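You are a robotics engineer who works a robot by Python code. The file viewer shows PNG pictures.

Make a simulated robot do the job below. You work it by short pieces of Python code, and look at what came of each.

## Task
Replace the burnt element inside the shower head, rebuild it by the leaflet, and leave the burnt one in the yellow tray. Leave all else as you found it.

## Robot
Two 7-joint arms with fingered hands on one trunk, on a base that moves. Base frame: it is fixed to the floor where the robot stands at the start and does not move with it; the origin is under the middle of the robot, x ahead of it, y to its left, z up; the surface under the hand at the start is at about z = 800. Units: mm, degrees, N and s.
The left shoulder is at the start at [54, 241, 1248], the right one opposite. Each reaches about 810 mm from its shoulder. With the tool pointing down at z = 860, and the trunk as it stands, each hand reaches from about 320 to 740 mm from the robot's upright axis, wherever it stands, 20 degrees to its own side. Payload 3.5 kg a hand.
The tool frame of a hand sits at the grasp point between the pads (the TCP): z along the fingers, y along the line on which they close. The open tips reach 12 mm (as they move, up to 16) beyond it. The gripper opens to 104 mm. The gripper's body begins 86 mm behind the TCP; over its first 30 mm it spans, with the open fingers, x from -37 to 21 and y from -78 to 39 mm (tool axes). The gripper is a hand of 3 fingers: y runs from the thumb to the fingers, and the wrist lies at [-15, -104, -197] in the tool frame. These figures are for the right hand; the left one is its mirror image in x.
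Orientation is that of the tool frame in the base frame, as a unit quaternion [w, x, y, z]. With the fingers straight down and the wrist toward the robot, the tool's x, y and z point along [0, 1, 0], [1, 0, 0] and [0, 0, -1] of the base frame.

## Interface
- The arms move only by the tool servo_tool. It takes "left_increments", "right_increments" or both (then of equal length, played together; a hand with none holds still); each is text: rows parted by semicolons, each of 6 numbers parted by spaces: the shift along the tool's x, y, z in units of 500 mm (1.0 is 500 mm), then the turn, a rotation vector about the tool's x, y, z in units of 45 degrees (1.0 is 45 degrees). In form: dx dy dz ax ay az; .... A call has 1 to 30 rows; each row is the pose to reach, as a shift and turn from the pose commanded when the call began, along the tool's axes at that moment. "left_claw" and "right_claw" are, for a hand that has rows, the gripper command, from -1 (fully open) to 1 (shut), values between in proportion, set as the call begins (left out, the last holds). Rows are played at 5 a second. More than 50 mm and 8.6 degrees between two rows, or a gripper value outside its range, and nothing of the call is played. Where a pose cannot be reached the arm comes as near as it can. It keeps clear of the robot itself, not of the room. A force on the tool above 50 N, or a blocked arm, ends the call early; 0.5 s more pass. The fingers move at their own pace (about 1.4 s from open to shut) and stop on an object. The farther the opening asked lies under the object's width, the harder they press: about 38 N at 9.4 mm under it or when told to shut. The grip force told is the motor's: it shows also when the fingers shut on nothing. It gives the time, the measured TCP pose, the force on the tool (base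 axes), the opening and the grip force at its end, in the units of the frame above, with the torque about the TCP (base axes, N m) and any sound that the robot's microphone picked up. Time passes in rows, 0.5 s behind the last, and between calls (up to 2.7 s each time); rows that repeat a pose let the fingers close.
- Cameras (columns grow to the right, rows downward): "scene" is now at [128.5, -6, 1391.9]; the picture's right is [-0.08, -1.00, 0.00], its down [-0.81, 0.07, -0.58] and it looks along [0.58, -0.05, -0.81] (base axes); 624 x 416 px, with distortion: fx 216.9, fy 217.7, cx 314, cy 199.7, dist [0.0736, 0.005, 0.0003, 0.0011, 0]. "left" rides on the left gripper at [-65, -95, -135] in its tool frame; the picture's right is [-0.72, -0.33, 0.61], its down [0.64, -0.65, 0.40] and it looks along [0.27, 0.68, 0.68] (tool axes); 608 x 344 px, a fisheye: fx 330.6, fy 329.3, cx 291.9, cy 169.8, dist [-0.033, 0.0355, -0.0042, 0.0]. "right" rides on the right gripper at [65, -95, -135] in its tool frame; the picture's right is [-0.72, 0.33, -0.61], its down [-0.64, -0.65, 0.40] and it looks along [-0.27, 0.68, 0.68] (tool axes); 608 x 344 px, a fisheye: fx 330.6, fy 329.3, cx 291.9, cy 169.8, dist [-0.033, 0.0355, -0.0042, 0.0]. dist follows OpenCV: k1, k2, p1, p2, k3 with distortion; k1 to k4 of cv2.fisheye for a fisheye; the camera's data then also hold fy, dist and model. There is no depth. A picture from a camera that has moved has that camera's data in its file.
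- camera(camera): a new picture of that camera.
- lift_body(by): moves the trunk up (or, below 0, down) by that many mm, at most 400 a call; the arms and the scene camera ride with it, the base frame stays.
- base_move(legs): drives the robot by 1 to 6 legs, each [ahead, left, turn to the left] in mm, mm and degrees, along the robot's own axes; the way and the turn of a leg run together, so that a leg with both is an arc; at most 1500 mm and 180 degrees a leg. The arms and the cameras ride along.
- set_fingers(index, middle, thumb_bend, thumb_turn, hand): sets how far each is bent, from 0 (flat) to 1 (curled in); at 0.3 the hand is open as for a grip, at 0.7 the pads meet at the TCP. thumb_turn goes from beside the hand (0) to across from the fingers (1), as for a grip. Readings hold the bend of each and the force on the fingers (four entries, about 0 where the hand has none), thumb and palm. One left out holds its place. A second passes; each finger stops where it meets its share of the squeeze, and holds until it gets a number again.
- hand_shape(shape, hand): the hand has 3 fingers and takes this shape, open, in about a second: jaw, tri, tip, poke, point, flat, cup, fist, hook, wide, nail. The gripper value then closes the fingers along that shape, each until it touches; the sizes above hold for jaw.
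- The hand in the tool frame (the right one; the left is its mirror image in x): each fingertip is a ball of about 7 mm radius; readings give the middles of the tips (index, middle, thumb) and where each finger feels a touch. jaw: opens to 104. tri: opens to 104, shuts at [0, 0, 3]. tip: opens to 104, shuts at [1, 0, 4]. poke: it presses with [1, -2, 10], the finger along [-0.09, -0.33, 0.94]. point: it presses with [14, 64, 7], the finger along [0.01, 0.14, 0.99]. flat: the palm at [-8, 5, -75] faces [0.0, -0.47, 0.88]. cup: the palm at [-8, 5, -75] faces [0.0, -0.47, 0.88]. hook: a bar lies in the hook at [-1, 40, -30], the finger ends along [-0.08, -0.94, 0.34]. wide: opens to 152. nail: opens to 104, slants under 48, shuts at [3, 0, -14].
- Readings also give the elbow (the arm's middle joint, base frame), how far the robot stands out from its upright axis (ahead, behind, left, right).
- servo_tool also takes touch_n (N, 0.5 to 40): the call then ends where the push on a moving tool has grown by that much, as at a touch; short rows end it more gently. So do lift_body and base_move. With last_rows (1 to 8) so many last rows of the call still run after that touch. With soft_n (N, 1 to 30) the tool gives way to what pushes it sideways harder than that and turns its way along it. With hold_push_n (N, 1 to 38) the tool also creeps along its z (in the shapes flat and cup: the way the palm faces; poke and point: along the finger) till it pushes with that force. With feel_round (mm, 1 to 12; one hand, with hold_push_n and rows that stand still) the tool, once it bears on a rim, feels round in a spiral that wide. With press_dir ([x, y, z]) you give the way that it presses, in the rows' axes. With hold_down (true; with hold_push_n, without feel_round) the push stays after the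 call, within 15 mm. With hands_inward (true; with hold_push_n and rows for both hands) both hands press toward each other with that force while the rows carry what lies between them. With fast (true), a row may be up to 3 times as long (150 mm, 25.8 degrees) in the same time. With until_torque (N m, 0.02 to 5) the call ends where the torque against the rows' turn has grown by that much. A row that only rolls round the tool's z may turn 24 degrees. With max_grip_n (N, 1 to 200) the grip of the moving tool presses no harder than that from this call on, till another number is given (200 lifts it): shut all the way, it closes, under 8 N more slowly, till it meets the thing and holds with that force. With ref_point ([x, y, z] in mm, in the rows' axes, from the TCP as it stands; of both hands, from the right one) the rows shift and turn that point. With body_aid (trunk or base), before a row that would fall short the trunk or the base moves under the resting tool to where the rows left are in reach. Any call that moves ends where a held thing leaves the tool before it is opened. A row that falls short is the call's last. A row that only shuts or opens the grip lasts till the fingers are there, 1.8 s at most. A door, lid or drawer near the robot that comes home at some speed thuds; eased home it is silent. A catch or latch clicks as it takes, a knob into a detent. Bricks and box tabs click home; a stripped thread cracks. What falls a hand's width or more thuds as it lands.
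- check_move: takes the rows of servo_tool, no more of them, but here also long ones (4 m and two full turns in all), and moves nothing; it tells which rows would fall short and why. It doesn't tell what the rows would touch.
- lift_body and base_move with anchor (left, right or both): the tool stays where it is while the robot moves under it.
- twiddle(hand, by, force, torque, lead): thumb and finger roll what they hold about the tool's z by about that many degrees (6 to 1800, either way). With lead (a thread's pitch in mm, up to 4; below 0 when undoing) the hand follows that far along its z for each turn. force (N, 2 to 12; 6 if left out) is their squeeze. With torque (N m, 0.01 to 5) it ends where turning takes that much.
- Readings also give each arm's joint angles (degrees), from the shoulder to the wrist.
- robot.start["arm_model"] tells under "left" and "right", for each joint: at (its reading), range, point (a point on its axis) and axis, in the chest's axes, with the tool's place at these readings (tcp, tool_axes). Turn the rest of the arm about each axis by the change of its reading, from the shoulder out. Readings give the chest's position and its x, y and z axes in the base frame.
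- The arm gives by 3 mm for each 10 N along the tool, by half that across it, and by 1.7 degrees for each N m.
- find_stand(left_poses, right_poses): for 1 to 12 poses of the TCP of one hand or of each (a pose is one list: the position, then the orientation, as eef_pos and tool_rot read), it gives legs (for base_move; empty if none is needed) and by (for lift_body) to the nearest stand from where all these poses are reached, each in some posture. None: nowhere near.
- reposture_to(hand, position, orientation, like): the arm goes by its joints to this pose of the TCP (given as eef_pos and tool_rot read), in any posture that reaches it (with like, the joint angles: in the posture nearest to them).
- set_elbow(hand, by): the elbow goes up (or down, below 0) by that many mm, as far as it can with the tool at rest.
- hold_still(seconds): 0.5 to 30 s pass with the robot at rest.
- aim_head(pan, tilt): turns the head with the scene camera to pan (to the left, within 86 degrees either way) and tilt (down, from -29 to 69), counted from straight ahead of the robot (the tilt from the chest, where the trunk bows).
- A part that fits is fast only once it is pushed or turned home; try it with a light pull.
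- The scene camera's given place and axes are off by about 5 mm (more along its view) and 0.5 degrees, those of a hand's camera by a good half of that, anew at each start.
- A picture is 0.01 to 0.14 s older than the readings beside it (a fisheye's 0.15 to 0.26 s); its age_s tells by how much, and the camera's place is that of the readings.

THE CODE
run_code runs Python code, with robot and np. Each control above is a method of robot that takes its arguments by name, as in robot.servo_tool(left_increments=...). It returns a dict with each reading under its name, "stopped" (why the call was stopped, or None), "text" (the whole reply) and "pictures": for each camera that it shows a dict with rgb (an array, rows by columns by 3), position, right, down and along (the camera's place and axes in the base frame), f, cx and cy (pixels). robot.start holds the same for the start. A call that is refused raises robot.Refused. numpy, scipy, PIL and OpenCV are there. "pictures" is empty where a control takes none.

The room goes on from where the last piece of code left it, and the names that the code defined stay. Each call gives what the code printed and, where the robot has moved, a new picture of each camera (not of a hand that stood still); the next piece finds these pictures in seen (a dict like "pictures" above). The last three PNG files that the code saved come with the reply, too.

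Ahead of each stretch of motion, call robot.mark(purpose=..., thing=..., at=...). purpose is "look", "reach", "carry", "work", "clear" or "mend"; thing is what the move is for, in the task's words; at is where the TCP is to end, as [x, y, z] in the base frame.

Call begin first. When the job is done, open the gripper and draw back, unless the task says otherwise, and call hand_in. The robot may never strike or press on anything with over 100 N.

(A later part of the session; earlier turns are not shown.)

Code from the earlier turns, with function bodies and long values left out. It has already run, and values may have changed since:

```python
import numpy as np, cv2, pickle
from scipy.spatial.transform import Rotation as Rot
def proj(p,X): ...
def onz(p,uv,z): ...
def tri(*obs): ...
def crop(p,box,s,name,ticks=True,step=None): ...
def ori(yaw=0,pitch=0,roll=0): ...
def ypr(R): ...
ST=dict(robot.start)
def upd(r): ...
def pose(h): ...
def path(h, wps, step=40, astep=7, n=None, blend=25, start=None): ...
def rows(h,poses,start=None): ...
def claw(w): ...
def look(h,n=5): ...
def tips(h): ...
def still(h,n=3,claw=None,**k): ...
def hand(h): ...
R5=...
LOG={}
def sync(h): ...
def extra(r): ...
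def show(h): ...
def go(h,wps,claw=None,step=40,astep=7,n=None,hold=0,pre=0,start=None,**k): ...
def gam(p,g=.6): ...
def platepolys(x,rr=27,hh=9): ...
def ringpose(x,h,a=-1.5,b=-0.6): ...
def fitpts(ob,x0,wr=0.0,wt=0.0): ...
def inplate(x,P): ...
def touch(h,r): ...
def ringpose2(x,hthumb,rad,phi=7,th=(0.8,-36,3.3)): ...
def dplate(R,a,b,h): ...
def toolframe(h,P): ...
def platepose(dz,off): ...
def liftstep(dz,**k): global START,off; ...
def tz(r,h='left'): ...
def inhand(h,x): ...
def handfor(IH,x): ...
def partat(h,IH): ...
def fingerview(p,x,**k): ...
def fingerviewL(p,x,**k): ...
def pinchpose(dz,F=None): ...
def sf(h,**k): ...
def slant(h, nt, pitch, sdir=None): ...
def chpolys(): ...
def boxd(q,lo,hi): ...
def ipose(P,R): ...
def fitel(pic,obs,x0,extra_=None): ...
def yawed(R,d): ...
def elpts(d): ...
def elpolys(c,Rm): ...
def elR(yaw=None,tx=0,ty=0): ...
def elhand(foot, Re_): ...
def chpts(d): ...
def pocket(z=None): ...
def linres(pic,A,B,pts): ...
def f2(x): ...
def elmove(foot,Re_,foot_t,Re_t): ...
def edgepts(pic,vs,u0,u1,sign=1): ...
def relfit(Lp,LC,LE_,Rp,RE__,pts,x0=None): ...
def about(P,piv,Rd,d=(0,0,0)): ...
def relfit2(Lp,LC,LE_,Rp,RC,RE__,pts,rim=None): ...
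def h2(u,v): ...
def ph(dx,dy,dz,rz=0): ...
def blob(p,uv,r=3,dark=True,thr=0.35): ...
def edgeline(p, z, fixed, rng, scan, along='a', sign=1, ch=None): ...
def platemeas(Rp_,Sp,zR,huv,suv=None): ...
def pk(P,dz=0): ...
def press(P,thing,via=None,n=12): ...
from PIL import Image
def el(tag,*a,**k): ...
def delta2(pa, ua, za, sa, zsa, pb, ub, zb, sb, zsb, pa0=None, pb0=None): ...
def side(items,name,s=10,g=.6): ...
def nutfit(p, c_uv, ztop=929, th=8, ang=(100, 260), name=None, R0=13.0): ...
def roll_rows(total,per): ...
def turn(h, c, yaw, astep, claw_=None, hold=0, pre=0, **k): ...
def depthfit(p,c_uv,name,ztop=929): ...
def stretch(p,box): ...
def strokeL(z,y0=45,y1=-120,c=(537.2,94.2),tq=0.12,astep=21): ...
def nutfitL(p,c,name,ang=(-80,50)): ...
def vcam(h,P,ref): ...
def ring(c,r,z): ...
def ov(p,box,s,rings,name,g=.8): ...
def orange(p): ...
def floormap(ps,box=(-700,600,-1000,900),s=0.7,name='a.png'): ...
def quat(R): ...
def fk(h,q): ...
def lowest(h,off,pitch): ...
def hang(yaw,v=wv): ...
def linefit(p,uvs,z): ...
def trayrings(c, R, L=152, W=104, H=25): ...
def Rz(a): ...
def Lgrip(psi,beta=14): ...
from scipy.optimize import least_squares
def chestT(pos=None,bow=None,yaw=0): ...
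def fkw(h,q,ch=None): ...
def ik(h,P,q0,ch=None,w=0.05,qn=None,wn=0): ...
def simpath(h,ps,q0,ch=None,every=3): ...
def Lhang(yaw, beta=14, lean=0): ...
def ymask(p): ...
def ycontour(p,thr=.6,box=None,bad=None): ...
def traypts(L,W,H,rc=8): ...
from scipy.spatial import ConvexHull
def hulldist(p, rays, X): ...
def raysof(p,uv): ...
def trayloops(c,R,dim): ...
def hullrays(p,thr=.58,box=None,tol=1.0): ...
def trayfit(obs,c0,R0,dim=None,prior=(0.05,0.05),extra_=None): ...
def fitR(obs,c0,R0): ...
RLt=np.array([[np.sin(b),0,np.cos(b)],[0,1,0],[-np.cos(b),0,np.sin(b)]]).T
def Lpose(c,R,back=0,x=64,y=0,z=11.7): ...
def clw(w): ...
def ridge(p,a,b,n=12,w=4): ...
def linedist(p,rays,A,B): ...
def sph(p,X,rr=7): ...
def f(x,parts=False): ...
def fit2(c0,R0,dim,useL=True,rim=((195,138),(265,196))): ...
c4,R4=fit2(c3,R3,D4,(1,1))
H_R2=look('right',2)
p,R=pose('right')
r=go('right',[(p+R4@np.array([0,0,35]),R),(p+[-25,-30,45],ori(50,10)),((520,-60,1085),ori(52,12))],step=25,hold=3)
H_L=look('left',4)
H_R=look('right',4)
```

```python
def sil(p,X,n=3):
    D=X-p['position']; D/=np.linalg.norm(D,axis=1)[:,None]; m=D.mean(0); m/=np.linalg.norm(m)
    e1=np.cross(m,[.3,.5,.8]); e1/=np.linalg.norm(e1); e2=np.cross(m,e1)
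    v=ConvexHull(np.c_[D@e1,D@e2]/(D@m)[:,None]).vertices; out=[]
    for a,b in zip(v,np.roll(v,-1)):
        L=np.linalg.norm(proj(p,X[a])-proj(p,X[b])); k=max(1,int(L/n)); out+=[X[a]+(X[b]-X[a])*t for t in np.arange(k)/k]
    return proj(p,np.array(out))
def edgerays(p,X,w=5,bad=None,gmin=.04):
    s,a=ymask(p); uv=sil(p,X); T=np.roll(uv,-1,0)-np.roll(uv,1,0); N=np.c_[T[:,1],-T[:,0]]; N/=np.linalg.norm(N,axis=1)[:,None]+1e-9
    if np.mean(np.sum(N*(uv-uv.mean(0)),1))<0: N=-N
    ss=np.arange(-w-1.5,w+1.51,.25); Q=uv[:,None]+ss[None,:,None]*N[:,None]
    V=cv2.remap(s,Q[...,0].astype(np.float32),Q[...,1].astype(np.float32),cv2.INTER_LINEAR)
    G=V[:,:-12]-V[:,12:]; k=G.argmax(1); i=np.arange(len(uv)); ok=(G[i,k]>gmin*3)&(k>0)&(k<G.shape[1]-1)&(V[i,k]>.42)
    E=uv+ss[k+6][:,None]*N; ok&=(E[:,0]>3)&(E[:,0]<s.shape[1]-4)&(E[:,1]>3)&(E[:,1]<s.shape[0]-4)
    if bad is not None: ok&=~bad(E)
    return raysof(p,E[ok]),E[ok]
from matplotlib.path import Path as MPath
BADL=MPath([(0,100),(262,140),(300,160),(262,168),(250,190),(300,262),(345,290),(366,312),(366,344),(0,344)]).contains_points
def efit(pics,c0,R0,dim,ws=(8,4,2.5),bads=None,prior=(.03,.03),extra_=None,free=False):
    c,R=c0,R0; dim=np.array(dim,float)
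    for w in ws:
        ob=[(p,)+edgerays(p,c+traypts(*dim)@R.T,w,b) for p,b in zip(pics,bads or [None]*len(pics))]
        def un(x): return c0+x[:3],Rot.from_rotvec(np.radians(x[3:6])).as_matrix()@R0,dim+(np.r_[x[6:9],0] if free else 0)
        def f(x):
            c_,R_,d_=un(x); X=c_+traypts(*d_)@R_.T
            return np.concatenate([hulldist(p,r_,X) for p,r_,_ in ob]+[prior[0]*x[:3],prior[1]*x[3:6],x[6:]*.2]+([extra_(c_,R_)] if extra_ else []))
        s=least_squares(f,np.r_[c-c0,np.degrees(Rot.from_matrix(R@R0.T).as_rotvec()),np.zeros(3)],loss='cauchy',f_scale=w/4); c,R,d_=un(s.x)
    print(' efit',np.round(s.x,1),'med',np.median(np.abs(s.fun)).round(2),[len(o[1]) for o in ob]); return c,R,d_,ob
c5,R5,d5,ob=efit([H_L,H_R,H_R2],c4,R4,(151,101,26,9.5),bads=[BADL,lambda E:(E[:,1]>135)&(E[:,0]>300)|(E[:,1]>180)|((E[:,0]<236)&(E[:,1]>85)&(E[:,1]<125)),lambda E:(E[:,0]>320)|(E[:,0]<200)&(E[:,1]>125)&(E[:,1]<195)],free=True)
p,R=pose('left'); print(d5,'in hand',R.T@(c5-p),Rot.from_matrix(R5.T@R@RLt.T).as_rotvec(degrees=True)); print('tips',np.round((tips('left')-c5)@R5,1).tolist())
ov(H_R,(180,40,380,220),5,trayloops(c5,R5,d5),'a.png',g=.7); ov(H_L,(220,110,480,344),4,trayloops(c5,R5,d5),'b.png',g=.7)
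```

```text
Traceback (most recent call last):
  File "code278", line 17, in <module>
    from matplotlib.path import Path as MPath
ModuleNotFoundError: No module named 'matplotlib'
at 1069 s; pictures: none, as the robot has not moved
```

```python
def inpoly(P):
    P=np.array(P,np.float32); return lambda E:np.array([cv2.pointPolygonTest(P,(float(e[0]),float(e[1])),False)>=0 for e in E],bool)
BADL=inpoly([(0,100),(262,140),(300,160),(262,168),(250,190),(300,262),(345,290),(366,312),(366,344),(0,344)])
def efit(pics,c0,R0,dim,ws=(8,4,2.5),bads=None,prior=(.03,.03),extra_=None,free=False):
    c,R=c0,R0; dim=np.array(dim,float); d_=dim
    for w in ws:
        ob=[(p,)+edgerays(p,c+traypts(*d_)@R.T,w,b) for p,b in zip(pics,bads or [None]*len(pics))]
        def un(x): return c0+x[:3],Rot.from_rotvec(np.radians(x[3:6])).as_matrix()@R0,dim+(np.r_[x[6:9],0] if free else 0)
        def f(x):
            c_,R_,dd=un(x); X=c_+traypts(*dd)@R_.T
            return np.concatenate([hulldist(p,r_,X) for p,r_,_ in ob if len(r_)]+[prior[0]*x[:3],prior[1]*x[3:6],x[6:]*.2]+([extra_(c_,R_)] if extra_ else []))
        s=least_squares(f,np.r_[c-c0,np.degrees(Rot.from_matrix(R@R0.T).as_rotvec()),np.zeros(3)],loss='cauchy',f_scale=w/4); c,R,d_=un(s.x)
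    print(' efit',np.round(s.x,1),'med',np.median(np.abs(s.fun)).round(2),[len(o[1]) for o in ob]); return c,R,d_,ob
c5,R5,d5,ob=efit([H_L,H_R],c4,R4,(151,101,26,9.5),bads=[BADL,lambda E:(E[:,1]>135)&(E[:,0]>300)|(E[:,1]>180)|((E[:,0]<236)&(E[:,1]>85)&(E[:,1]<125))],free=True)
p,R=pose('left'); print(d5,'in hand',R.T@(c5-p),Rot.from_matrix(R5.T@R@RLt.T).as_rotvec(degrees=True)); print('tips',np.round((tips('left')-c5)@R5,1).tolist())
ov(H_R,(180,40,380,220),5,trayloops(c5,R5,d5),'a.png',g=.7); ov(H_L,(220,110,480,344),4,trayloops(c5,R5,d5),'b.png',g=.7)
```

```text
efit [-1.2 -2.3 -2.   1.   0.9 -0.9  4.6 -2.9  2.3] med 0.24 [113, 71]
[155.56  98.1   28.33   9.5 ] in hand [-27.29  -0.54  58.62] [-0.02 -0.   -0.62]
tips [[60.3, 58.9, 7.3], [62.8, 56.8, 24.5], [59.8, -55.0, 12.9]]
at 1069 s; pictures: a.png, b.png
```

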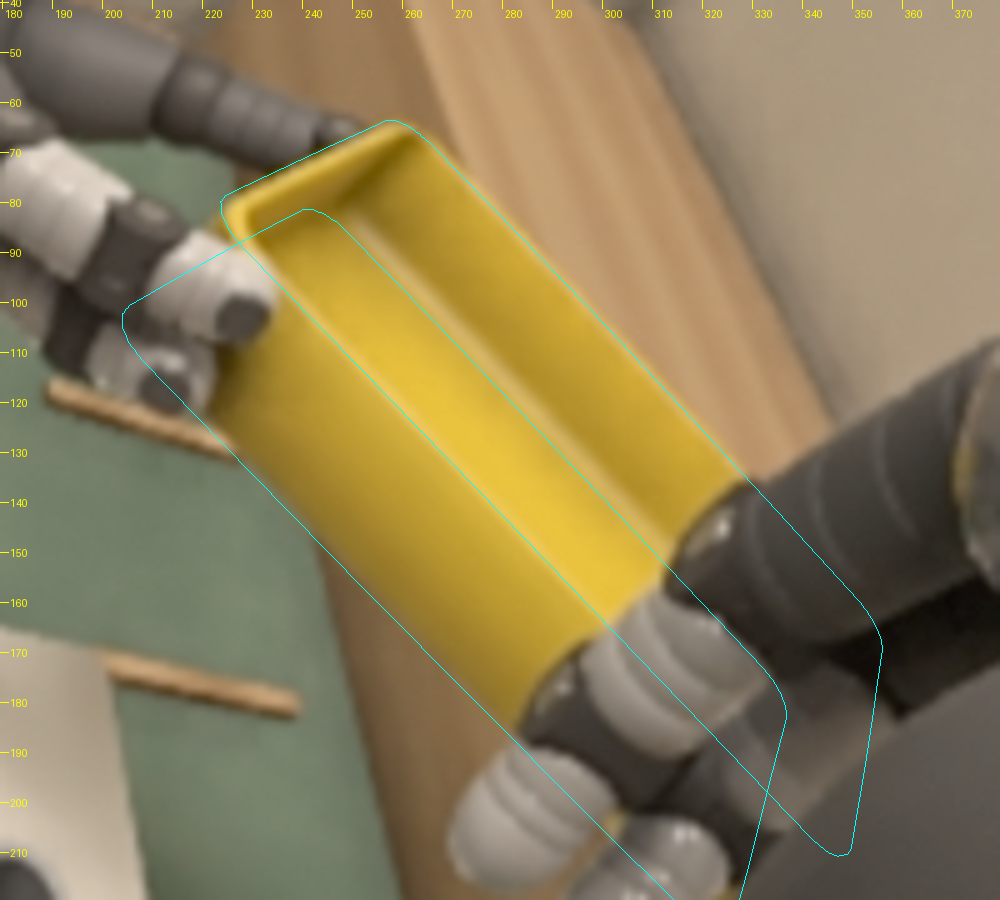

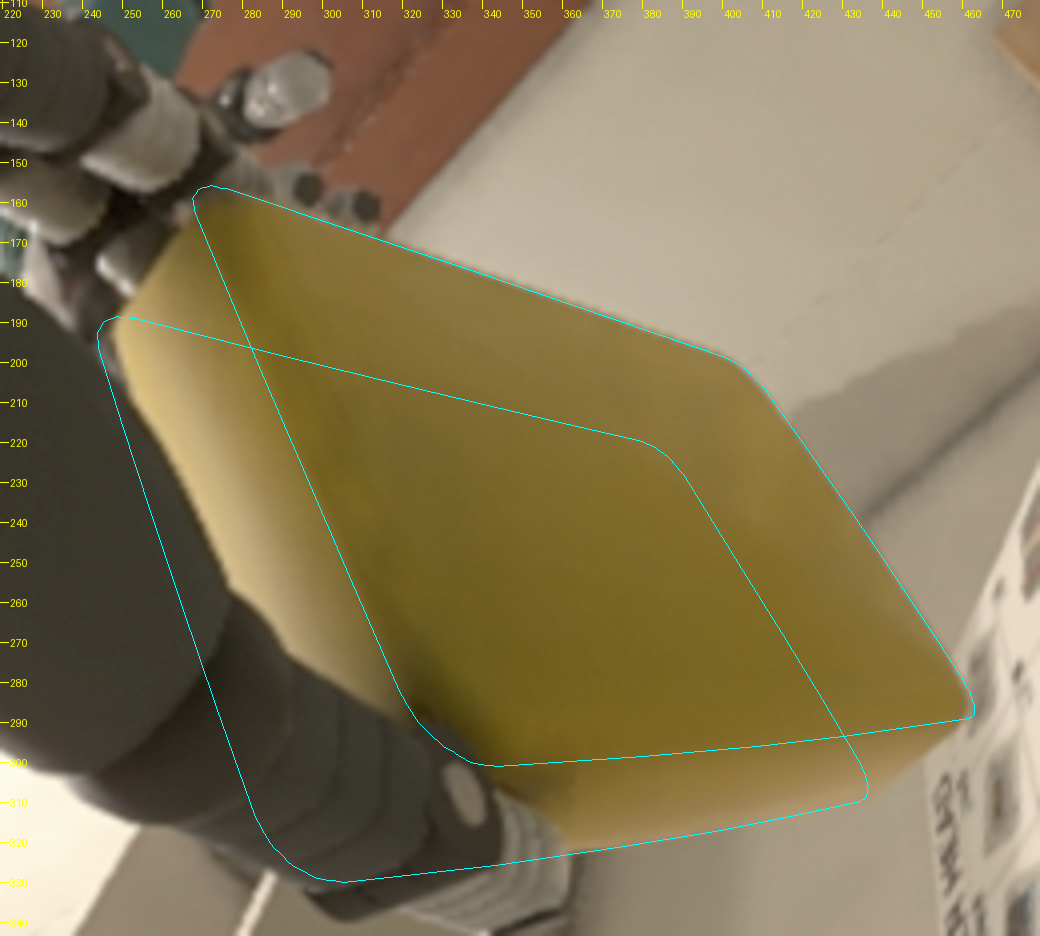

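```python
p,R=pose('left'); cH=R.T@(c5-p); RH=R.T@R5; DIMH=tuple(d5); REFL=H_L
def traynow(P=None):
    p,R=P or pose('left'); return p+R@cH,R@RH
def Ltray(lip,yaw=0,lean=0,roll=0):
    # lip: middle of the lower rim edge (outer); tray vertical, opening toward yaw+90; lean>0 tips it back
    Rt=Rz(yaw)@Rot.from_euler('x',lean,degrees=True).as_matrix()@Rot.from_euler('y',roll,degrees=True).as_matrix()@np.array([[0,0,1.],[1,0,0],[0,1,0]]).T
    c=np.array(lip,float)-Rt@np.array([-DIMH[0]/2,0,DIMH[2]]); R=Rt@RH.T; return (c-R@cH,R)
def lipnow(P=None):
    c,Rt=traynow(P); M=Rt@np.array([[0,0,1.],[1,0,0],[0,1,0]]); e=Rot.from_matrix(M).as_euler('ZXY',degrees=True)
    return c+Rt@np.array([-DIMH[0]/2,0,DIMH[2]]),e
P=Ltray((280,335,305)); print(P[0],ypr(P[1]),lipnow(P),lipnow())
lw=[Ltray((520,130,960),-105,50),Ltray((350,290,760),-55,5),Ltray((290,335,540),-15),Ltray((280,335,305))]
rw=[((390,-90,1040),ori(58,8)),((325,-80,880),ori(66,5)),((320,-60,660),ori(70,5))]
pl=path('left',lw,45,7.5); print(len(pl)); ql=simpath('left',pl,ST['left_joint angles'])
pr=path('right',rw,45,7.5,len(pl)); qr=simpath('right',pr,ST['right_joint angles'],every=5)
r=robot.check_move(left_increments=rows('left',pl),right_increments=rows('right',pr)); print(r['text'])
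```

```text
[279.86 318.96 446.26] [-0.02  0.62 14.  ] (array([280., 335., 305.]), array([-0.,  0.,  0.])) (array([ 669.4 ,    6.99, 1060.87]), array([-55.9 ,  86.72, -78.93]))
27
0 [ 555.  111. 1046.] q [ 42.  41. -29.  97. -39.  51.   9.] e 0.0 elb [229. 427. 961.] wr [ 481.  320. 1019.]
3 [ 480.  136. 1042.] q [ 40.  70. -38. 129. -47.  19.  38.] e 0.1 elb [ 163.  517. 1057.] wr [ 363.  323. 1077.]
6 [ 405.  161. 1038.] q [ 55.  87. -48. 144. -82.  21.  97.] e 27.0 elb [ 122.  541. 1139.] wr [ 301.  326. 1138.]
9 [379. 199. 991.] q [ 61.  95. -60. 144. -86.  21. 116.] e 46.3 elb [  92.  543. 1162.] wr [ 289.  349. 1120.]
12 [352. 237. 944.] q [ 66.  99. -71. 144. -97.  26. 142.] e 51.1 elb [  73.  543. 1169.] wr [ 277.  363. 1103.]
15 [326. 275. 894.] q [  68.  100.  -81.  144. -112.   32.  169.] e 41.4 elb [  64.  542. 1167.] wr [ 264.  370. 1076.]
18 [303. 300. 773.] q [ 119.  125. -147.  144. -137.   35.  172.] e 56.5 elb [ -62.  496. 1075.] wr [181. 386. 992.]
21 [285. 319. 648.] q [  71.   60. -145.  123.  -27.  -69.  110.] e 0.3 elb [ 217.  493. 1050.] wr [174. 311. 842.]
24 [282. 319. 514.] q [  51.   40. -136.   89.  -23.  -66.  128.] e 0.0 elb [226. 420. 952.] wr [173. 294. 708.]
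26 [280. 319. 446.] q [  41.   29. -132.   65.  -21.  -59.  137.] e 0.0 elb [205. 370. 905.] wr [173. 286. 640.]
0 [ 510.  -63. 1081.] q [108.  44. -80. 112.  86. -56.  21.] e 0.0 elb [ 316. -430. 1189.] wr [ 435. -185. 1253.]
5 [ 415.  -84. 1049.] q [107.  54. -80. 133.  84. -57.  28.] e 0.0 elb [ 279. -469. 1180.] wr [ 355. -204. 1228.]
10 [362. -86. 970.] q [ 98.  58. -87. 144.  69. -53.  32.] e 0.4 elb [ 268. -480. 1145.] wr [ 315. -204. 1154.]
15 [325. -80. 875.] q [  87.   55. -100.  144.   47.  -47.   34.] e 4.7 elb [ 271. -472. 1100.] wr [ 296. -196. 1061.]
20 [323. -70. 773.] q [  71.   50. -105.  133.   28.  -39.   34.] e 0.0 elb [ 265. -456. 1039.] wr [ 291. -188.  960.]
25 [320. -61. 671.] q [  59.   43. -106.  114.   17.  -28.   33.] e 0.0 elb [ 257. -427.  986.] wr [ 293. -180.  859.]
26 [320. -60. 660.] q [  57.   42. -106.  112.   16.  -27.   33.] e 0.0 elb [ 256. -423.  981.] wr [ 293. -179.  847.]
left hand would fall short: row 6, 7, 8, 9, 10, 11, 12, 13, 14, 15, 16, 17, 18, 19, 20, 21, 22, 23, 24, 25, 26, 27 (row 6: joint 4 at its end (1 is at the shoulder); short by 4.0 mm and 1.0 degrees; another posture of the arm reaches the last pose; with body_aid the robot looks for a place from which the rows are in reach)
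right hand would fall short: row 12, 13, 14, 15, 16 (row 12: joint 4 at its end (1 is at the shoulder); short by 11.0 mm and 0.0 degrees; another posture of the arm reaches the last pose; with body_aid the robot looks for a place from which the rows are in reach)
left fingertips at the last pose, as now bent (base frame): [[342.0, 313.0, 442.0], [341.0, 330.0, 444.0], [229.0, 318.0, 441.0]]
right fingertips at the last pose, as now bent (base frame): [[322.0, -40.0, 658.0], [338.0, -45.0, 658.0], [314.0, -80.0, 656.0]]
at 1069 s; pictures: scene
```

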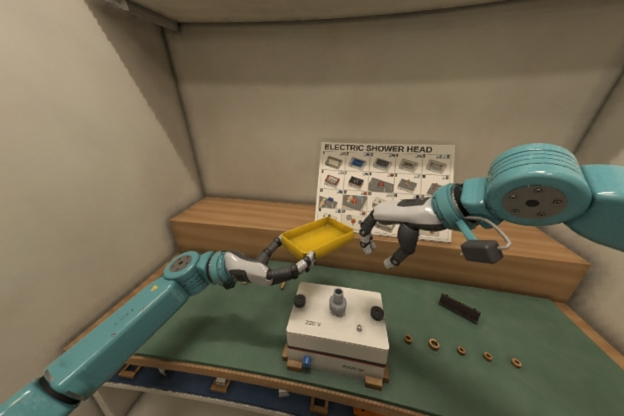

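```python
PLt=Ltray((280,335,305)); qT,e=ik('left',PLt,[0,10,0,60,0,20,0]); print(np.round(qT),e,np.round(fkw('left',qT)[2]))
PRt=(np.array([330,-70,660.]),ori(70,5)); qRT,e=ik('right',PRt,[50,40,-90,110,20,-27,30]); print(np.round(qRT),e,np.round(fkw('right',qRT)[2]))
def jpath(h,qs,n,ch=None,P0=None,P1=None):
    qs=np.array(qs,float); t=np.linspace(0,1,n+1); s=t*t*(3-2*t)*.6+t*.4; u=np.linspace(0,1,len(qs))
    from scipy.interpolate import PchipInterpolator
    Q=PchipInterpolator(u,qs)(s); Ps=[fkw(h,q,ch)[:2] for q in Q]
    P0=P0 or pose(h); d0=P0[0]-Ps[0][0]; e0=Rot.from_matrix(P0[1]@Ps[0][1].T).as_rotvec()
    return [(p+d0*(1-k),Rot.from_rotvec(e0*(1-k)).as_matrix()@R) for (p,R),k in zip(Ps,s)][1:],Q
def steps(ps): return max(np.linalg.norm(a[0]-b[0]) for a,b in zip(ps,ps[1:])),max(np.degrees(Rot.from_matrix(a[1].T@b[1]).magnitude()) for a,b in zip(ps,ps[1:]))
pl,Q=jpath('left',[ST['left_joint angles'],qT],26); print(steps(pl))
for P,q in list(zip(pl,Q[1:]))[::3]: print(np.round(P[0]),'lip',np.round(lipnow(P)[0]),'elb',np.round(fkw('left',q)[2][3]))
pr,Q=jpath('right',[ST['right_joint angles'],qRT],26); print(steps(pr))
for P,q in list(zip(pr,Q[1:]))[::5]: print(np.round(P[0]),'elb',np.round(fkw('right',q)[2][3]))
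r=robot.check_move(left_increments=rows('left',pl),right_increments=rows('right',pr)); print(r['text'])
```

```text
[-10.  -2.  13.  65. -10.  -5.  -7.] 0.05095475058444918 [[  83.  174. 1150.]
 [  83.  240. 1150.]
 [  51.  238. 1065.]
 [   4.  237.  858.]
 [  45.  250.  774.]
 [ 173.  286.  640.]
 [ 207.  297.  598.]]
[  54.   44. -100.  111.   24.  -26.   22.] 0.025573751783425358 [[  83. -174. 1150.]
 [  83. -240. 1150.]
 [ 128. -303. 1104.]
 [ 244. -430.  977.]
 [ 274. -361.  922.]
 [ 303. -189.  847.]
 [ 315. -155.  807.]]
(np.float64(48.62116657025519), np.float64(7.57267358306674))
[ 574.  109. 1044.] lip [ 677.   13. 1059.] elb [243. 405. 953.]
[ 597.  124. 1027.] lip [ 712.   43. 1042.] elb [232. 392. 934.]
[624. 154. 988.] lip [754.  96. 994.] elb [212. 374. 911.]
[642. 199. 917.] lip [780. 169. 902.] elb [183. 351. 886.]
[631. 249. 814.] lip [764. 247. 765.] elb [146. 326. 866.]
[580. 293. 695.] lip [690. 311. 607.] elb [106. 300. 854.]
[491. 319. 584.] lip [565. 345. 465.] elb [ 66. 276. 850.]
[387. 326. 502.] lip [424. 350. 366.] elb [ 33. 255. 852.]
[300. 321. 455.] lip [307. 339. 314.] elb [  9. 240. 856.]
(np.float64(24.905726515100536), np.float64(1.442529414762492))
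[ 522.  -61. 1076.] elb [ 321. -425. 1186.]
[ 535.  -66. 1002.] elb [ 323. -426. 1149.]
[523. -73. 892.] elb [ 316. -427. 1096.]
[470. -76. 781.] elb [ 295. -428. 1041.]
[392. -73. 699.] elb [ 266. -429.  999.]
[330. -70. 660.] elb [ 244. -430.  977.]
every row is in reach
left fingertips at the last pose, as now bent (base frame): [[342.0, 313.0, 442.0], [341.0, 330.0, 444.0], [229.0, 318.0, 440.0]]
right fingertips at the last pose, as now bent (base frame): [[332.0, -50.0, 658.0], [348.0, -55.0, 658.0], [324.0, -90.0, 656.0]]
at 1069 s; pictures: scene
```

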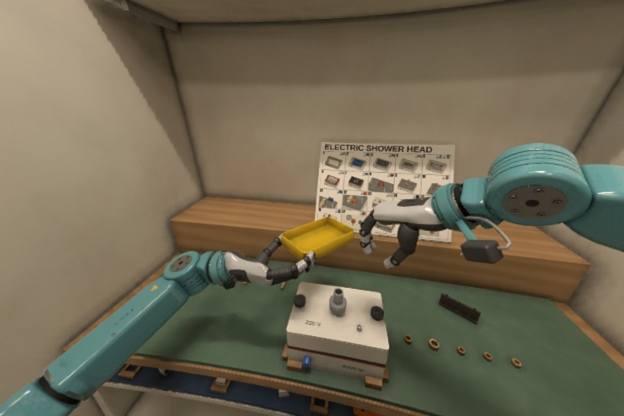

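```python
q0=np.array(ST['left_joint angles'])
for qm in ([-8,24,-2,112,-28,12,10],[-12,22,0,108,-25,5,5]):
    pl,Q=jpath('left',[q0,qm,qT],26); print(steps(pl))
    for P,q in list(zip(pl,Q[1:]))[::3]: print(np.round(P[0]),'lip',np.round(lipnow(P)[0]),'elb',np.round(fkw('left',q)[2][3]))
    r=robot.check_move(left_increments=rows('left',pl),right_increments=rows('right',pr)); print(r['text'][:300])
```

```text
(np.float64(52.64961638192382), np.float64(7.268567412430706))
[ 564.  106. 1041.] lip [ 668.    9. 1055.] elb [236. 407. 949.]
[ 549.  113. 1012.] lip [ 664.   30. 1021.] elb [191. 404. 919.]
[535. 143. 963.] lip [664.  84. 953.] elb [126. 396. 893.]
[521. 197. 899.] lip [655. 169. 862.] elb [ 60. 382. 883.]
[515. 258. 859.] lip [645. 256. 801.] elb [ 25. 362. 879.]
[514. 321. 804.] lip [631. 342. 726.] elb [ 16. 336. 871.]
[473. 370. 682.] lip [558. 406. 573.] elb [  9. 303. 863.]
[389. 370. 551.] lip [432. 402. 419.] elb [  5. 269. 859.]
[302. 332. 463.] lip [310. 352. 323.] elb [  4. 243. 858.]
every row is in reach
left fingertips at the last pose, as now bent (base frame): [[342.0, 313.0, 442.0], [341.0, 330.0, 444.0], [229.0, 318.0, 440.0]]
right fingertips at the last pose, as now bent (base frame): [[332.0, -50.0, 658.0], [348.0, -55.0, 658.0], [324.0, -90.0, 656.0]]
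(np.float64(44.32688350659272), np.float64(8.656388567846024))
[ 567.  108. 1039.] lip [ 672.   12. 1054.] elb [236. 407. 948.]
[563. 125. 999.] lip [ 684.   52. 1006.] elb [186. 401. 915.]
[552. 174. 923.] lip [687. 135. 902.] elb [112. 391. 889.]
[520. 245. 832.] lip [649. 243. 773.] elb [ 39. 375. 882.]
[496. 304. 785.] lip [611. 325. 705.] elb [  5. 354. 880.]
[487. 350. 742.] lip [587. 384. 647.] elb [  1. 327. 871.]
[442. 381. 641.] lip [512. 421. 524.] elb [ -0. 296. 864.]
[368. 370. 534.] lip [402. 403. 400.] elb [  1. 266. 860.]
[297. 331. 461.] lip [303. 351. 320.] elb [  3. 242. 858.]
every row is in reach
left fingertips at the last pose, as now bent (base frame): [[342.0, 313.0, 442.0], [341.0, 330.0, 444.0], [229.0, 318.0, 440.0]]
right fingertips at the last pose, as now bent (base frame): [[332.0, -50.0, 658.0], [348.0, -55.0, 658.0], [324.0, -90.0, 656.0]]
at 1069 s; pictures: scene
```

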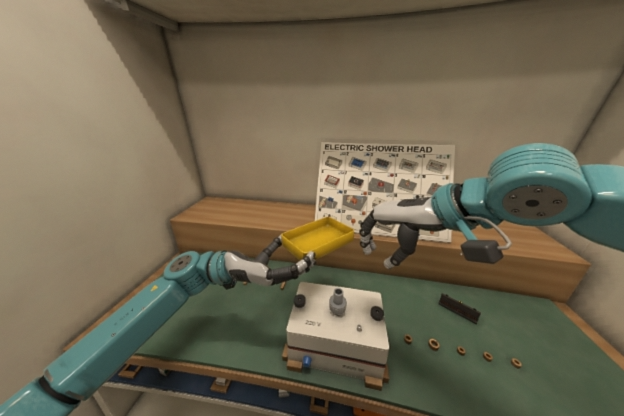

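```python
robot.mark(purpose='mend',thing='orange knob on the floor (back away from the bench to reach down)',at=[269,166,1045])
r=upd(robot.base_move(legs=[[-300,60,0]])); print(r['text']); sync('left'); sync('right')
```

```text
clock: 1071.2
left_eef_pos: [257.1, 169.1, 1045.6]
left_tool_rot: [0.319, 0.58, -0.219, 0.717]
left_contact_force: [0.2, 1.1, 0.3]
left_ft_torque: [0.04, 0.02, -0.01]
left_gripper_width: 100.4
left_grip_force: 22.0
left_shape: wide
left_bend: [0.33, 0.32, 0.35, 0.98]
left_finger forces: [13.8, 8.9, 0.0, 0.0, 23.2, 0.0]
left_fingertips: [[-5.8, 59.0, 2.5], [11.5, 56.9, 4.2], [-0.2, -54.9, 3.1]]
left_touch: [[-8.1, 52.5, -14.0], [10.6, 52.0, 3.9], [-0.5, -48.2, -12.9]]
left_joint angles: [44.3, 36.2, -28.7, 89.7, -38.1, 57.4, 4.3]
left_elbow: [-67.6, 471.3, 957.3]
right_eef_pos: [209.4, 0.7, 1084.6]
right_tool_rot: [0.034, 0.325, 0.94, 0.098]
right_contact_force: [-1.1, -0.7, 0.3]
right_ft_torque: [0.0, 0.01, 0.02]
right_gripper_width: 24.5
right_grip_force: 0.2
right_shape: jaw
right_bend: [0.61, 0.6, 0.61, 1.0]
right_finger forces: [0.0, 0.0, 0.1, 0.1, 0.0, 0.0]
right_fingertips: [[6.8, 19.2, 4.5], [-10.5, 19.3, 4.4], [0.5, -20.7, 2.4]]
right_joint angles: [108.3, 42.8, -80.0, 109.7, 86.0, -55.8, 19.9]
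right_elbow: [9.0, -360.2, 1188.0]
trunk travel left (down, up): [-247.0, 507.0]
robot x, y, heading: [-313.5, 63.6, -0.1]
stands out: [622.0, 240.0, 483.0, 490.0]
chest position: [-249.6, 62.7, 1152.6]
chest axes: [[0.9849, 0.0, -0.1731], [0.0, 1.0, -0.0001], [0.1731, 0.0001, 0.9849]]
head pan, tilt: [7.9, 25.0]
at 1071 s; pictures: scene, right, left
```

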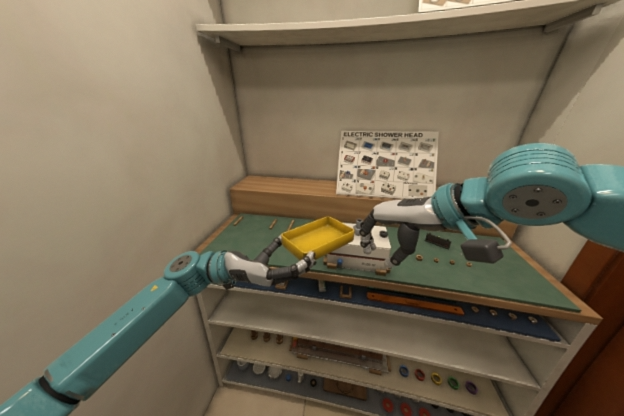

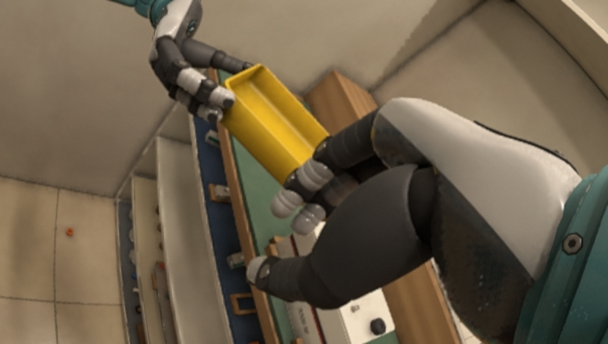

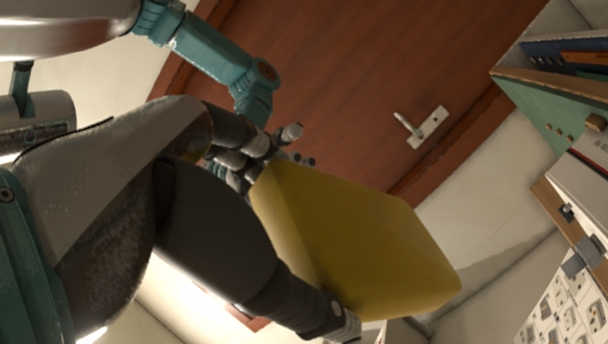

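```python
q0=np.array(ST['left_joint angles'])
pl,Q=jpath('left',[q0,[-8,24,-2,112,-28,12,10],qT],29); pr,_=jpath('right',[ST['right_joint angles'],qRT],29); print(steps([pose('left')]+pl),max(lipnow(P)[0][0] for P in pl))
a=dict(left_increments=rows('left',pl),right_increments=rows('right',pr))
r=robot.check_move(**a); print(r['text'][:200])
if 'every row' in r['text']:
    robot.mark(purpose='mend',thing='orange knob on the floor (tray brought down as a scoop)',at=list(np.round(pl[-1][0],1)))
    r=upd(robot.servo_tool(**a)); sync('left'); sync('right'); show('left'); show('right'); extra(r); hand('left')
    print(ST['left_joint angles'],ST['left_elbow'],ST['right_joint angles'],ST['right_elbow'],ST['stands out'],lipnow())
```

```text
(np.float64(47.30904439431091), np.float64(6.517523197711389)) 356.2514485025918
every row is in reach
left fingertips at the last pose, as now bent (base frame): [[26.0, 376.0, 443.0], [25.0, 393.0, 445.0], [-87.0, 382.0, 442.0]]
right fingertips at the last pose, as now bent (ba
left p [-31.9 382.1 444.2] ypr [-0.02  0.81 14.14] F [0.1, -0.8, 0.5] T [-0.01, 0.01, 0.0] w 93.4 g 22.3 | t 1077.6
right p [ 16.6  -7.5 660.5] ypr [70.06  5.13 -0.03] F [0.0, -0.1, 0.5] T [0.02, 0.02, -0.01] w 24.5 g 0.1 | t 1077.6
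   tips [[-5.9, 56.7, 1.1], [11.3, 57.2, 4.8], [-0.4, -54.3, 3.7]] ff [11.2, 9.8, 0.0, 0.0, 20.7, 0.0]
[-10.0, -1.4, 12.2, 64.0, -19.9, -4.7, 3.7] [-305.2, 302.4, 856.1] [53.9, 44.1, -100.3, 110.7, 23.8, -26.0, 22.8] [-68.1, -369.2, 978.0] [366.0, 240.0, 341.0, 496.0] (array([-31.27, 398.48, 302.98]), array([-0.  ,  0.14, -0.2 ]))
at 1078 s; pictures: scene, right, left
```

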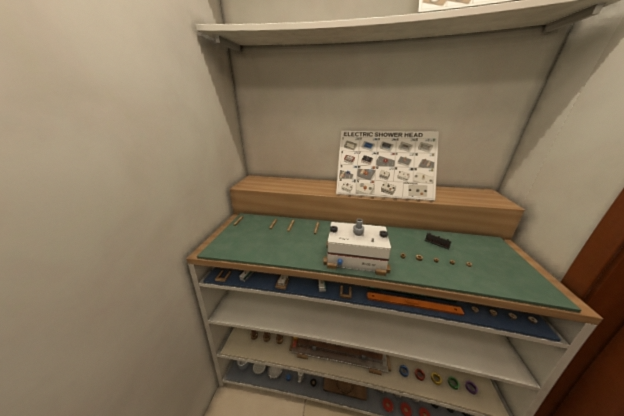

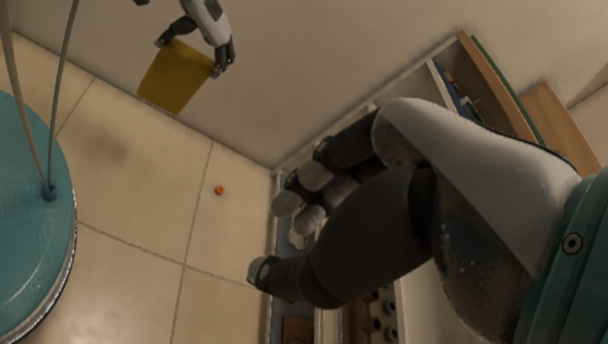

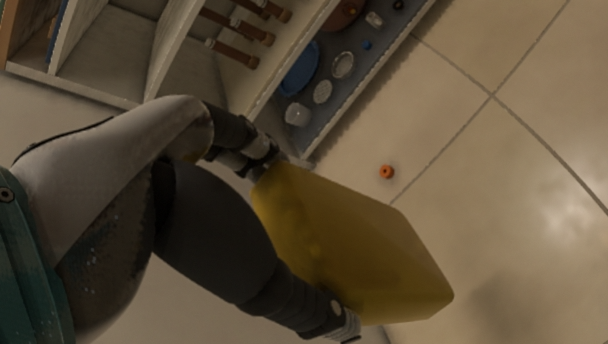

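```python
FL=look('left',6); FR=look('right',6)
def inhand(pic,upd_=True,**k):
    global cH,RH
    c0,R0=traynow(); p,R=pose('left')
    piv=R0.T@(p-c0)
    c,Rt,_,ob=efit([pic],c0,R0,DIMH,bads=[BADL],extra_=lambda c_,R_:(c_+R_@piv-p)*k.get('wp',.7),ws=k.get('ws',(8,4,2.5)))
    print(' d in tray axes',np.round(R0.T@(c-c0),1),np.round(Rot.from_matrix(R0.T@Rt).as_rotvec(degrees=True),2),'lip moved',np.round(c+Rt@[-DIMH[0]/2,0,DIMH[2]]-lipnow()[0],1))
    if upd_: cH=R.T@(c-p); RH=R.T@Rt
    return c,Rt
c,Rt=inhand(FL,False)
print(orange(FL),orange(FR))
ov(FL,(220,90,520,344),3.6,trayloops(c,Rt,DIMH),'a.png',g=.6); ov(FR,(0,0,320,240),3.6,trayloops(c,Rt,DIMH),'b.png',g=.6)
floormap([FR,FL],box=(-100,600,100,800),s=1.0,name='c.png')
```

```text
efit [ 0.6  6.2 -4.8  4.2  1.2 -0.   0.   0.   0. ] med 0.19 [102]
 d in tray axes [-4.9  0.6  6.2] [-0.05  4.21  1.19] lip moved [-1.  11.9 -2.5]
[(array([386., 171.]), 125)] [(array([219., 190.]), 46)]
at 1078 s; pictures: a.png, b.png, c.png
```

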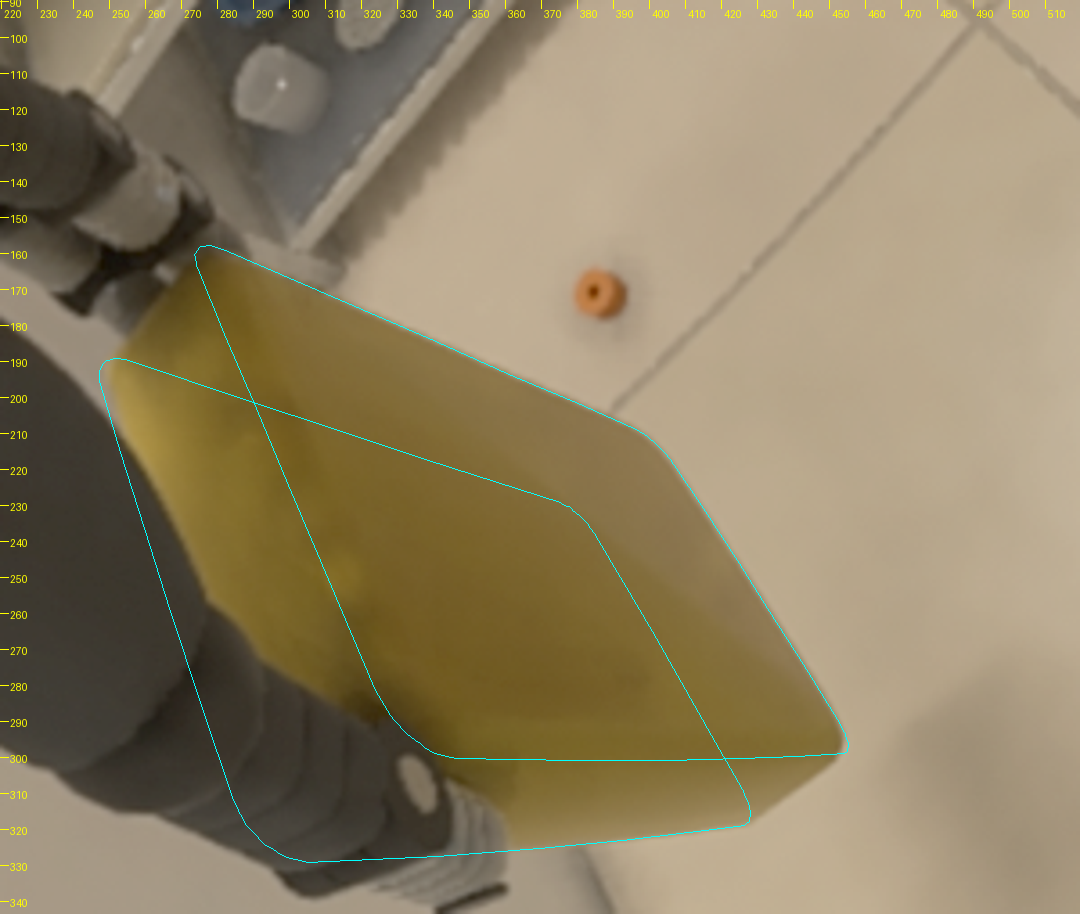

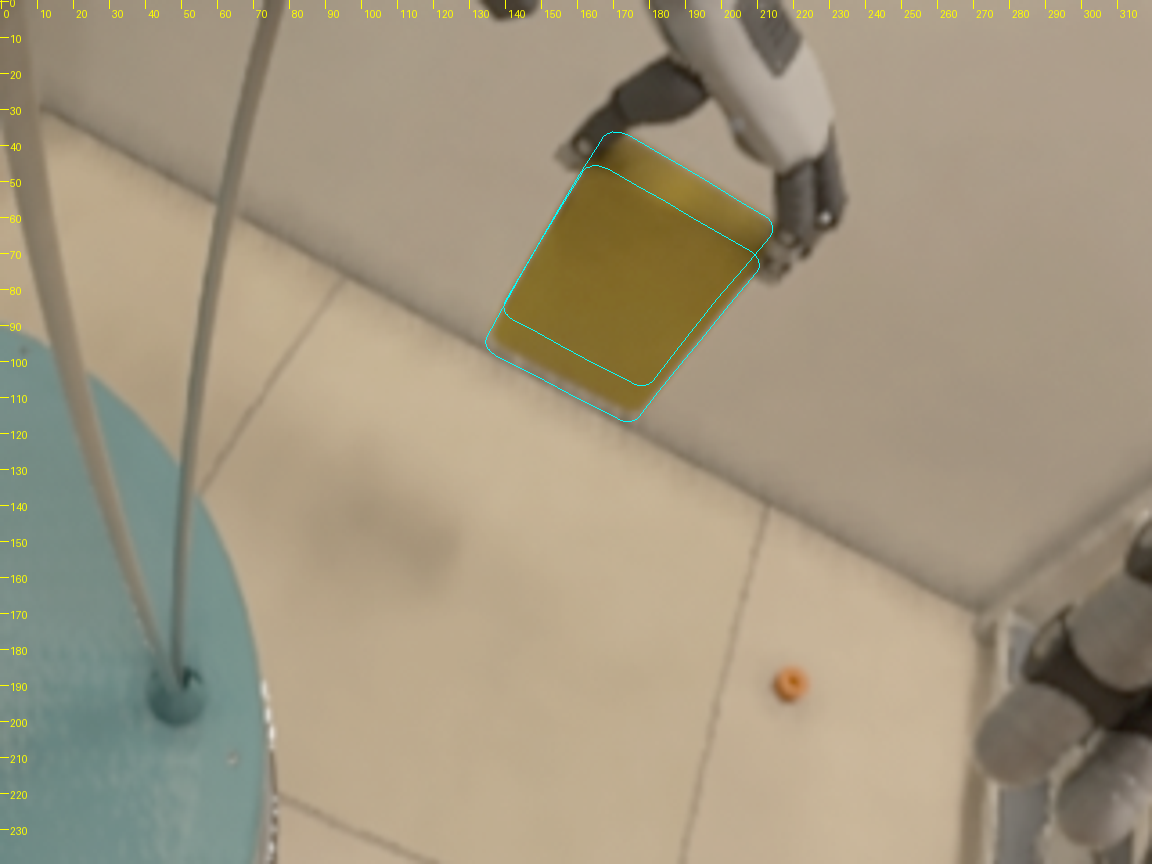

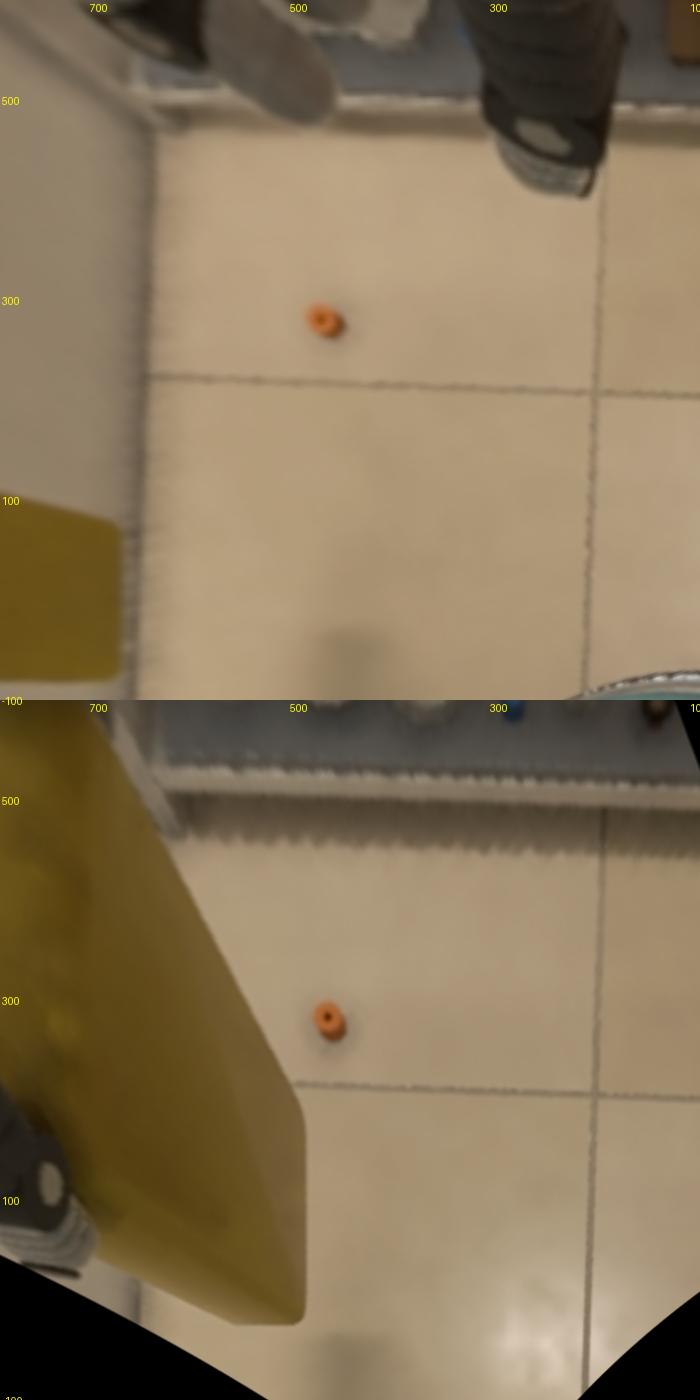

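```python
touch('left',r)
c0,R0=traynow()
c,Rt,_,ob=efit([FL,FR],c,Rt,DIMH,bads=[BADL,None],ws=(4,3,2))
print(' d in tray axes',np.round(R0.T@(c-c0),1),np.round(Rot.from_matrix(R0.T@Rt).as_rotvec(degrees=True),2),'lip moved',np.round(c+Rt@[-DIMH[0]/2,0,DIMH[2]]-lipnow()[0],1))
print('tips',np.round((tips('left')-c)@Rt,1).tolist())
a=Image.fromarray(gam(REFL,.6)['rgb']); b=Image.fromarray(gam(FL,.6)['rgb'])
Image.blend(a,b,.5).crop((220,110,480,344)).resize((1040,936),Image.BICUBIC).save('a.png')
ov(FR,(110,10,250,130),7,trayloops(c,Rt,DIMH)+[sph(FR,X) for X in tips('left')],'b.png',g=.6)
X,e=tri((FL,(384.2,170)),(FR,(219.5,188.5))); print('hole',X,e)
```

```text
['left_touch: [[-7.1, 52.8, -9.3], [10.8, 51.7, 5.0], [-0.6, -47.0, -13.2]]']
 efit [-0.   0.   0.  -0.1 -0.  -0.1  0.   0.   0. ] med 0.19 [102, 58]
 d in tray axes [-4.8  0.5  6.3] [-0.11  4.16  1.15] lip moved [-1.  11.8 -2.6]
tips [[67.3, 54.7, 5.5], [66.7, 55.2, 23.1], [62.3, -56.2, 11.0]]
hole [270.07 465.35  20.07] [0.07 0.07]
at 1078 s; pictures: a.png, b.png
```

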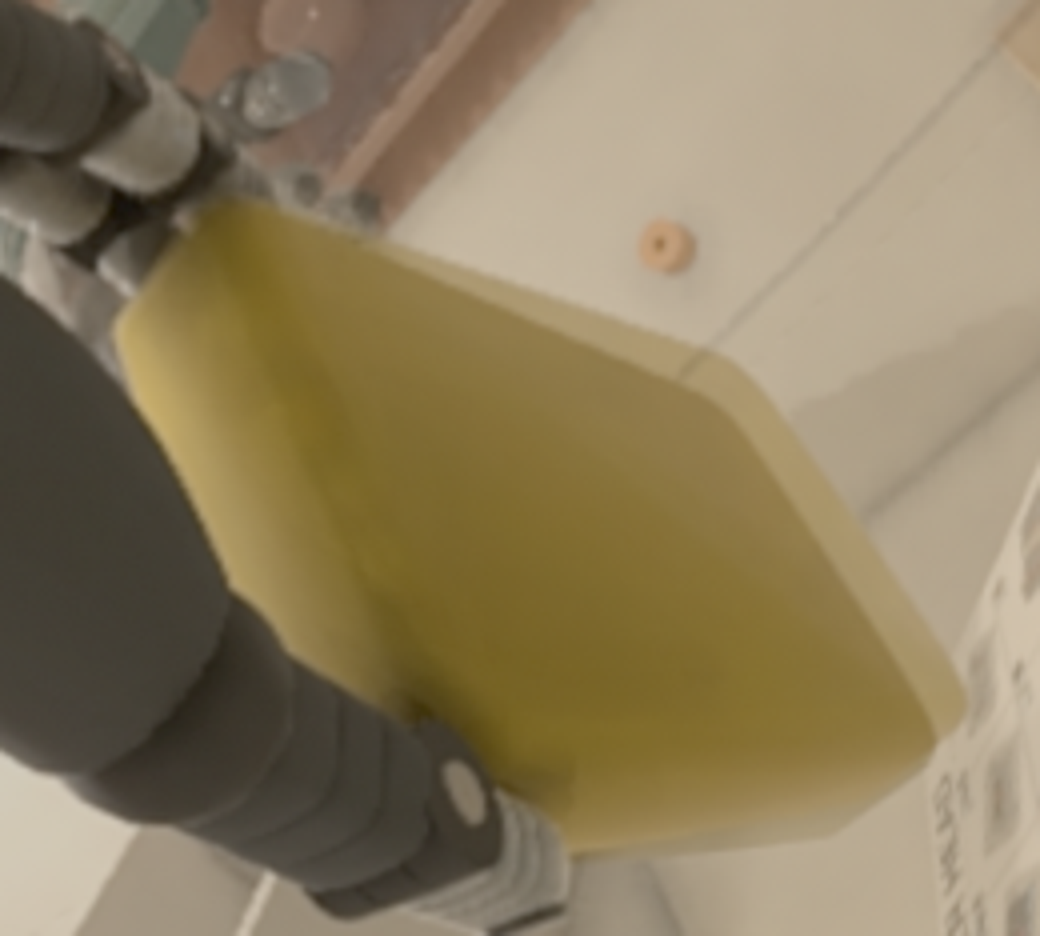

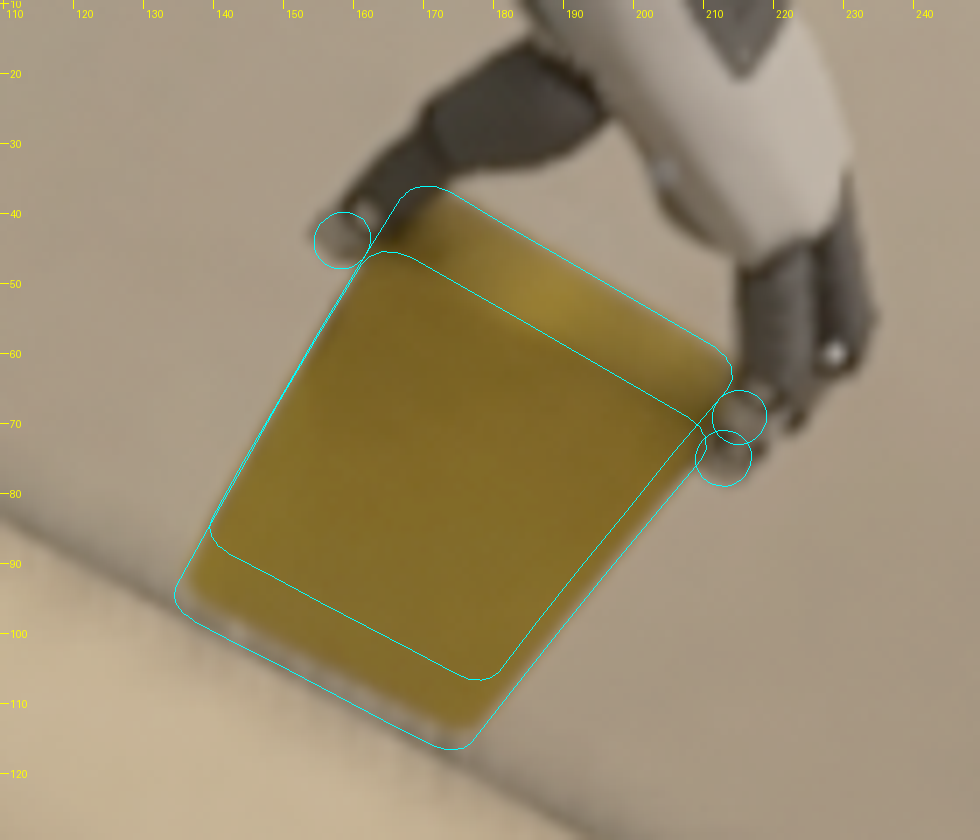

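```python
BADR=lambda E:np.array([min(np.linalg.norm(e-u) for u in proj(FR,tips('left')))<9 for e in E])
c,Rt,d6,ob=efit([FL,FR,FR],c,Rt,(151,100,26.5,9.5),bads=[BADL,BADR,BADR],ws=(7,5,3,2),free=True)
print(d6); p,R=pose('left'); print('tips',np.round((tips('left')-c)@Rt,1).tolist())
cH=R.T@(c-p); RH=R.T@Rt; DIMH=tuple(d6); print(lipnow(),p)
ov(FR,(110,10,250,130),7,trayloops(c,Rt,DIMH),'b.png',g=.6); ov(FL,(220,110,480,344),4,trayloops(c,Rt,DIMH),'a.png',g=.6)
def valley(p,a,b,n=12,w=4):
    q=dict(p); q['rgb']=255-p['rgb']; return ridge(q,a,b,n,w)
W=np.array([onz(FR,u,0) for u in np.concatenate([valley(FR,(70,64),(125,92),6),valley(FR,(185,123),(260,165),8)])]); print(np.round(W[:,:2],1)); print(np.polyfit(W[:,0],W[:,1],1))
```

```text
efit [-0.3 -2.1  5.8 -0.5  0.5  1.3 -5.9 -2.9  2.8] med 0.23 [105, 64, 64]
[145.09  97.07  29.29   9.5 ]
tips [[62.1, 54.5, 5.4], [61.6, 55.4, 23.0], [55.9, -56.2, 13.4]]
(array([-33.87, 408.2 , 311.21]), array([1.12, 3.83, 1.51])) [-31.9 382.1 444.2]
[[-323.6  678.6]
 [-280.6  677.3]
 [-238.2  676.5]
 [-196.1  674.3]
 [-154.3  671.7]
 [-113.   671.7]
 [ 113.5  663.4]
 [ 155.5  662.3]
 [ 197.9  660.2]
 [ 241.1  658.5]
 [ 285.3  657.7]
 [ 330.2  655.9]
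 [ 376.7  655.4]
 [ 423.6  651.9]]
[ -0.03 667.44]
at 1078 s; pictures: b.png, a.png
```

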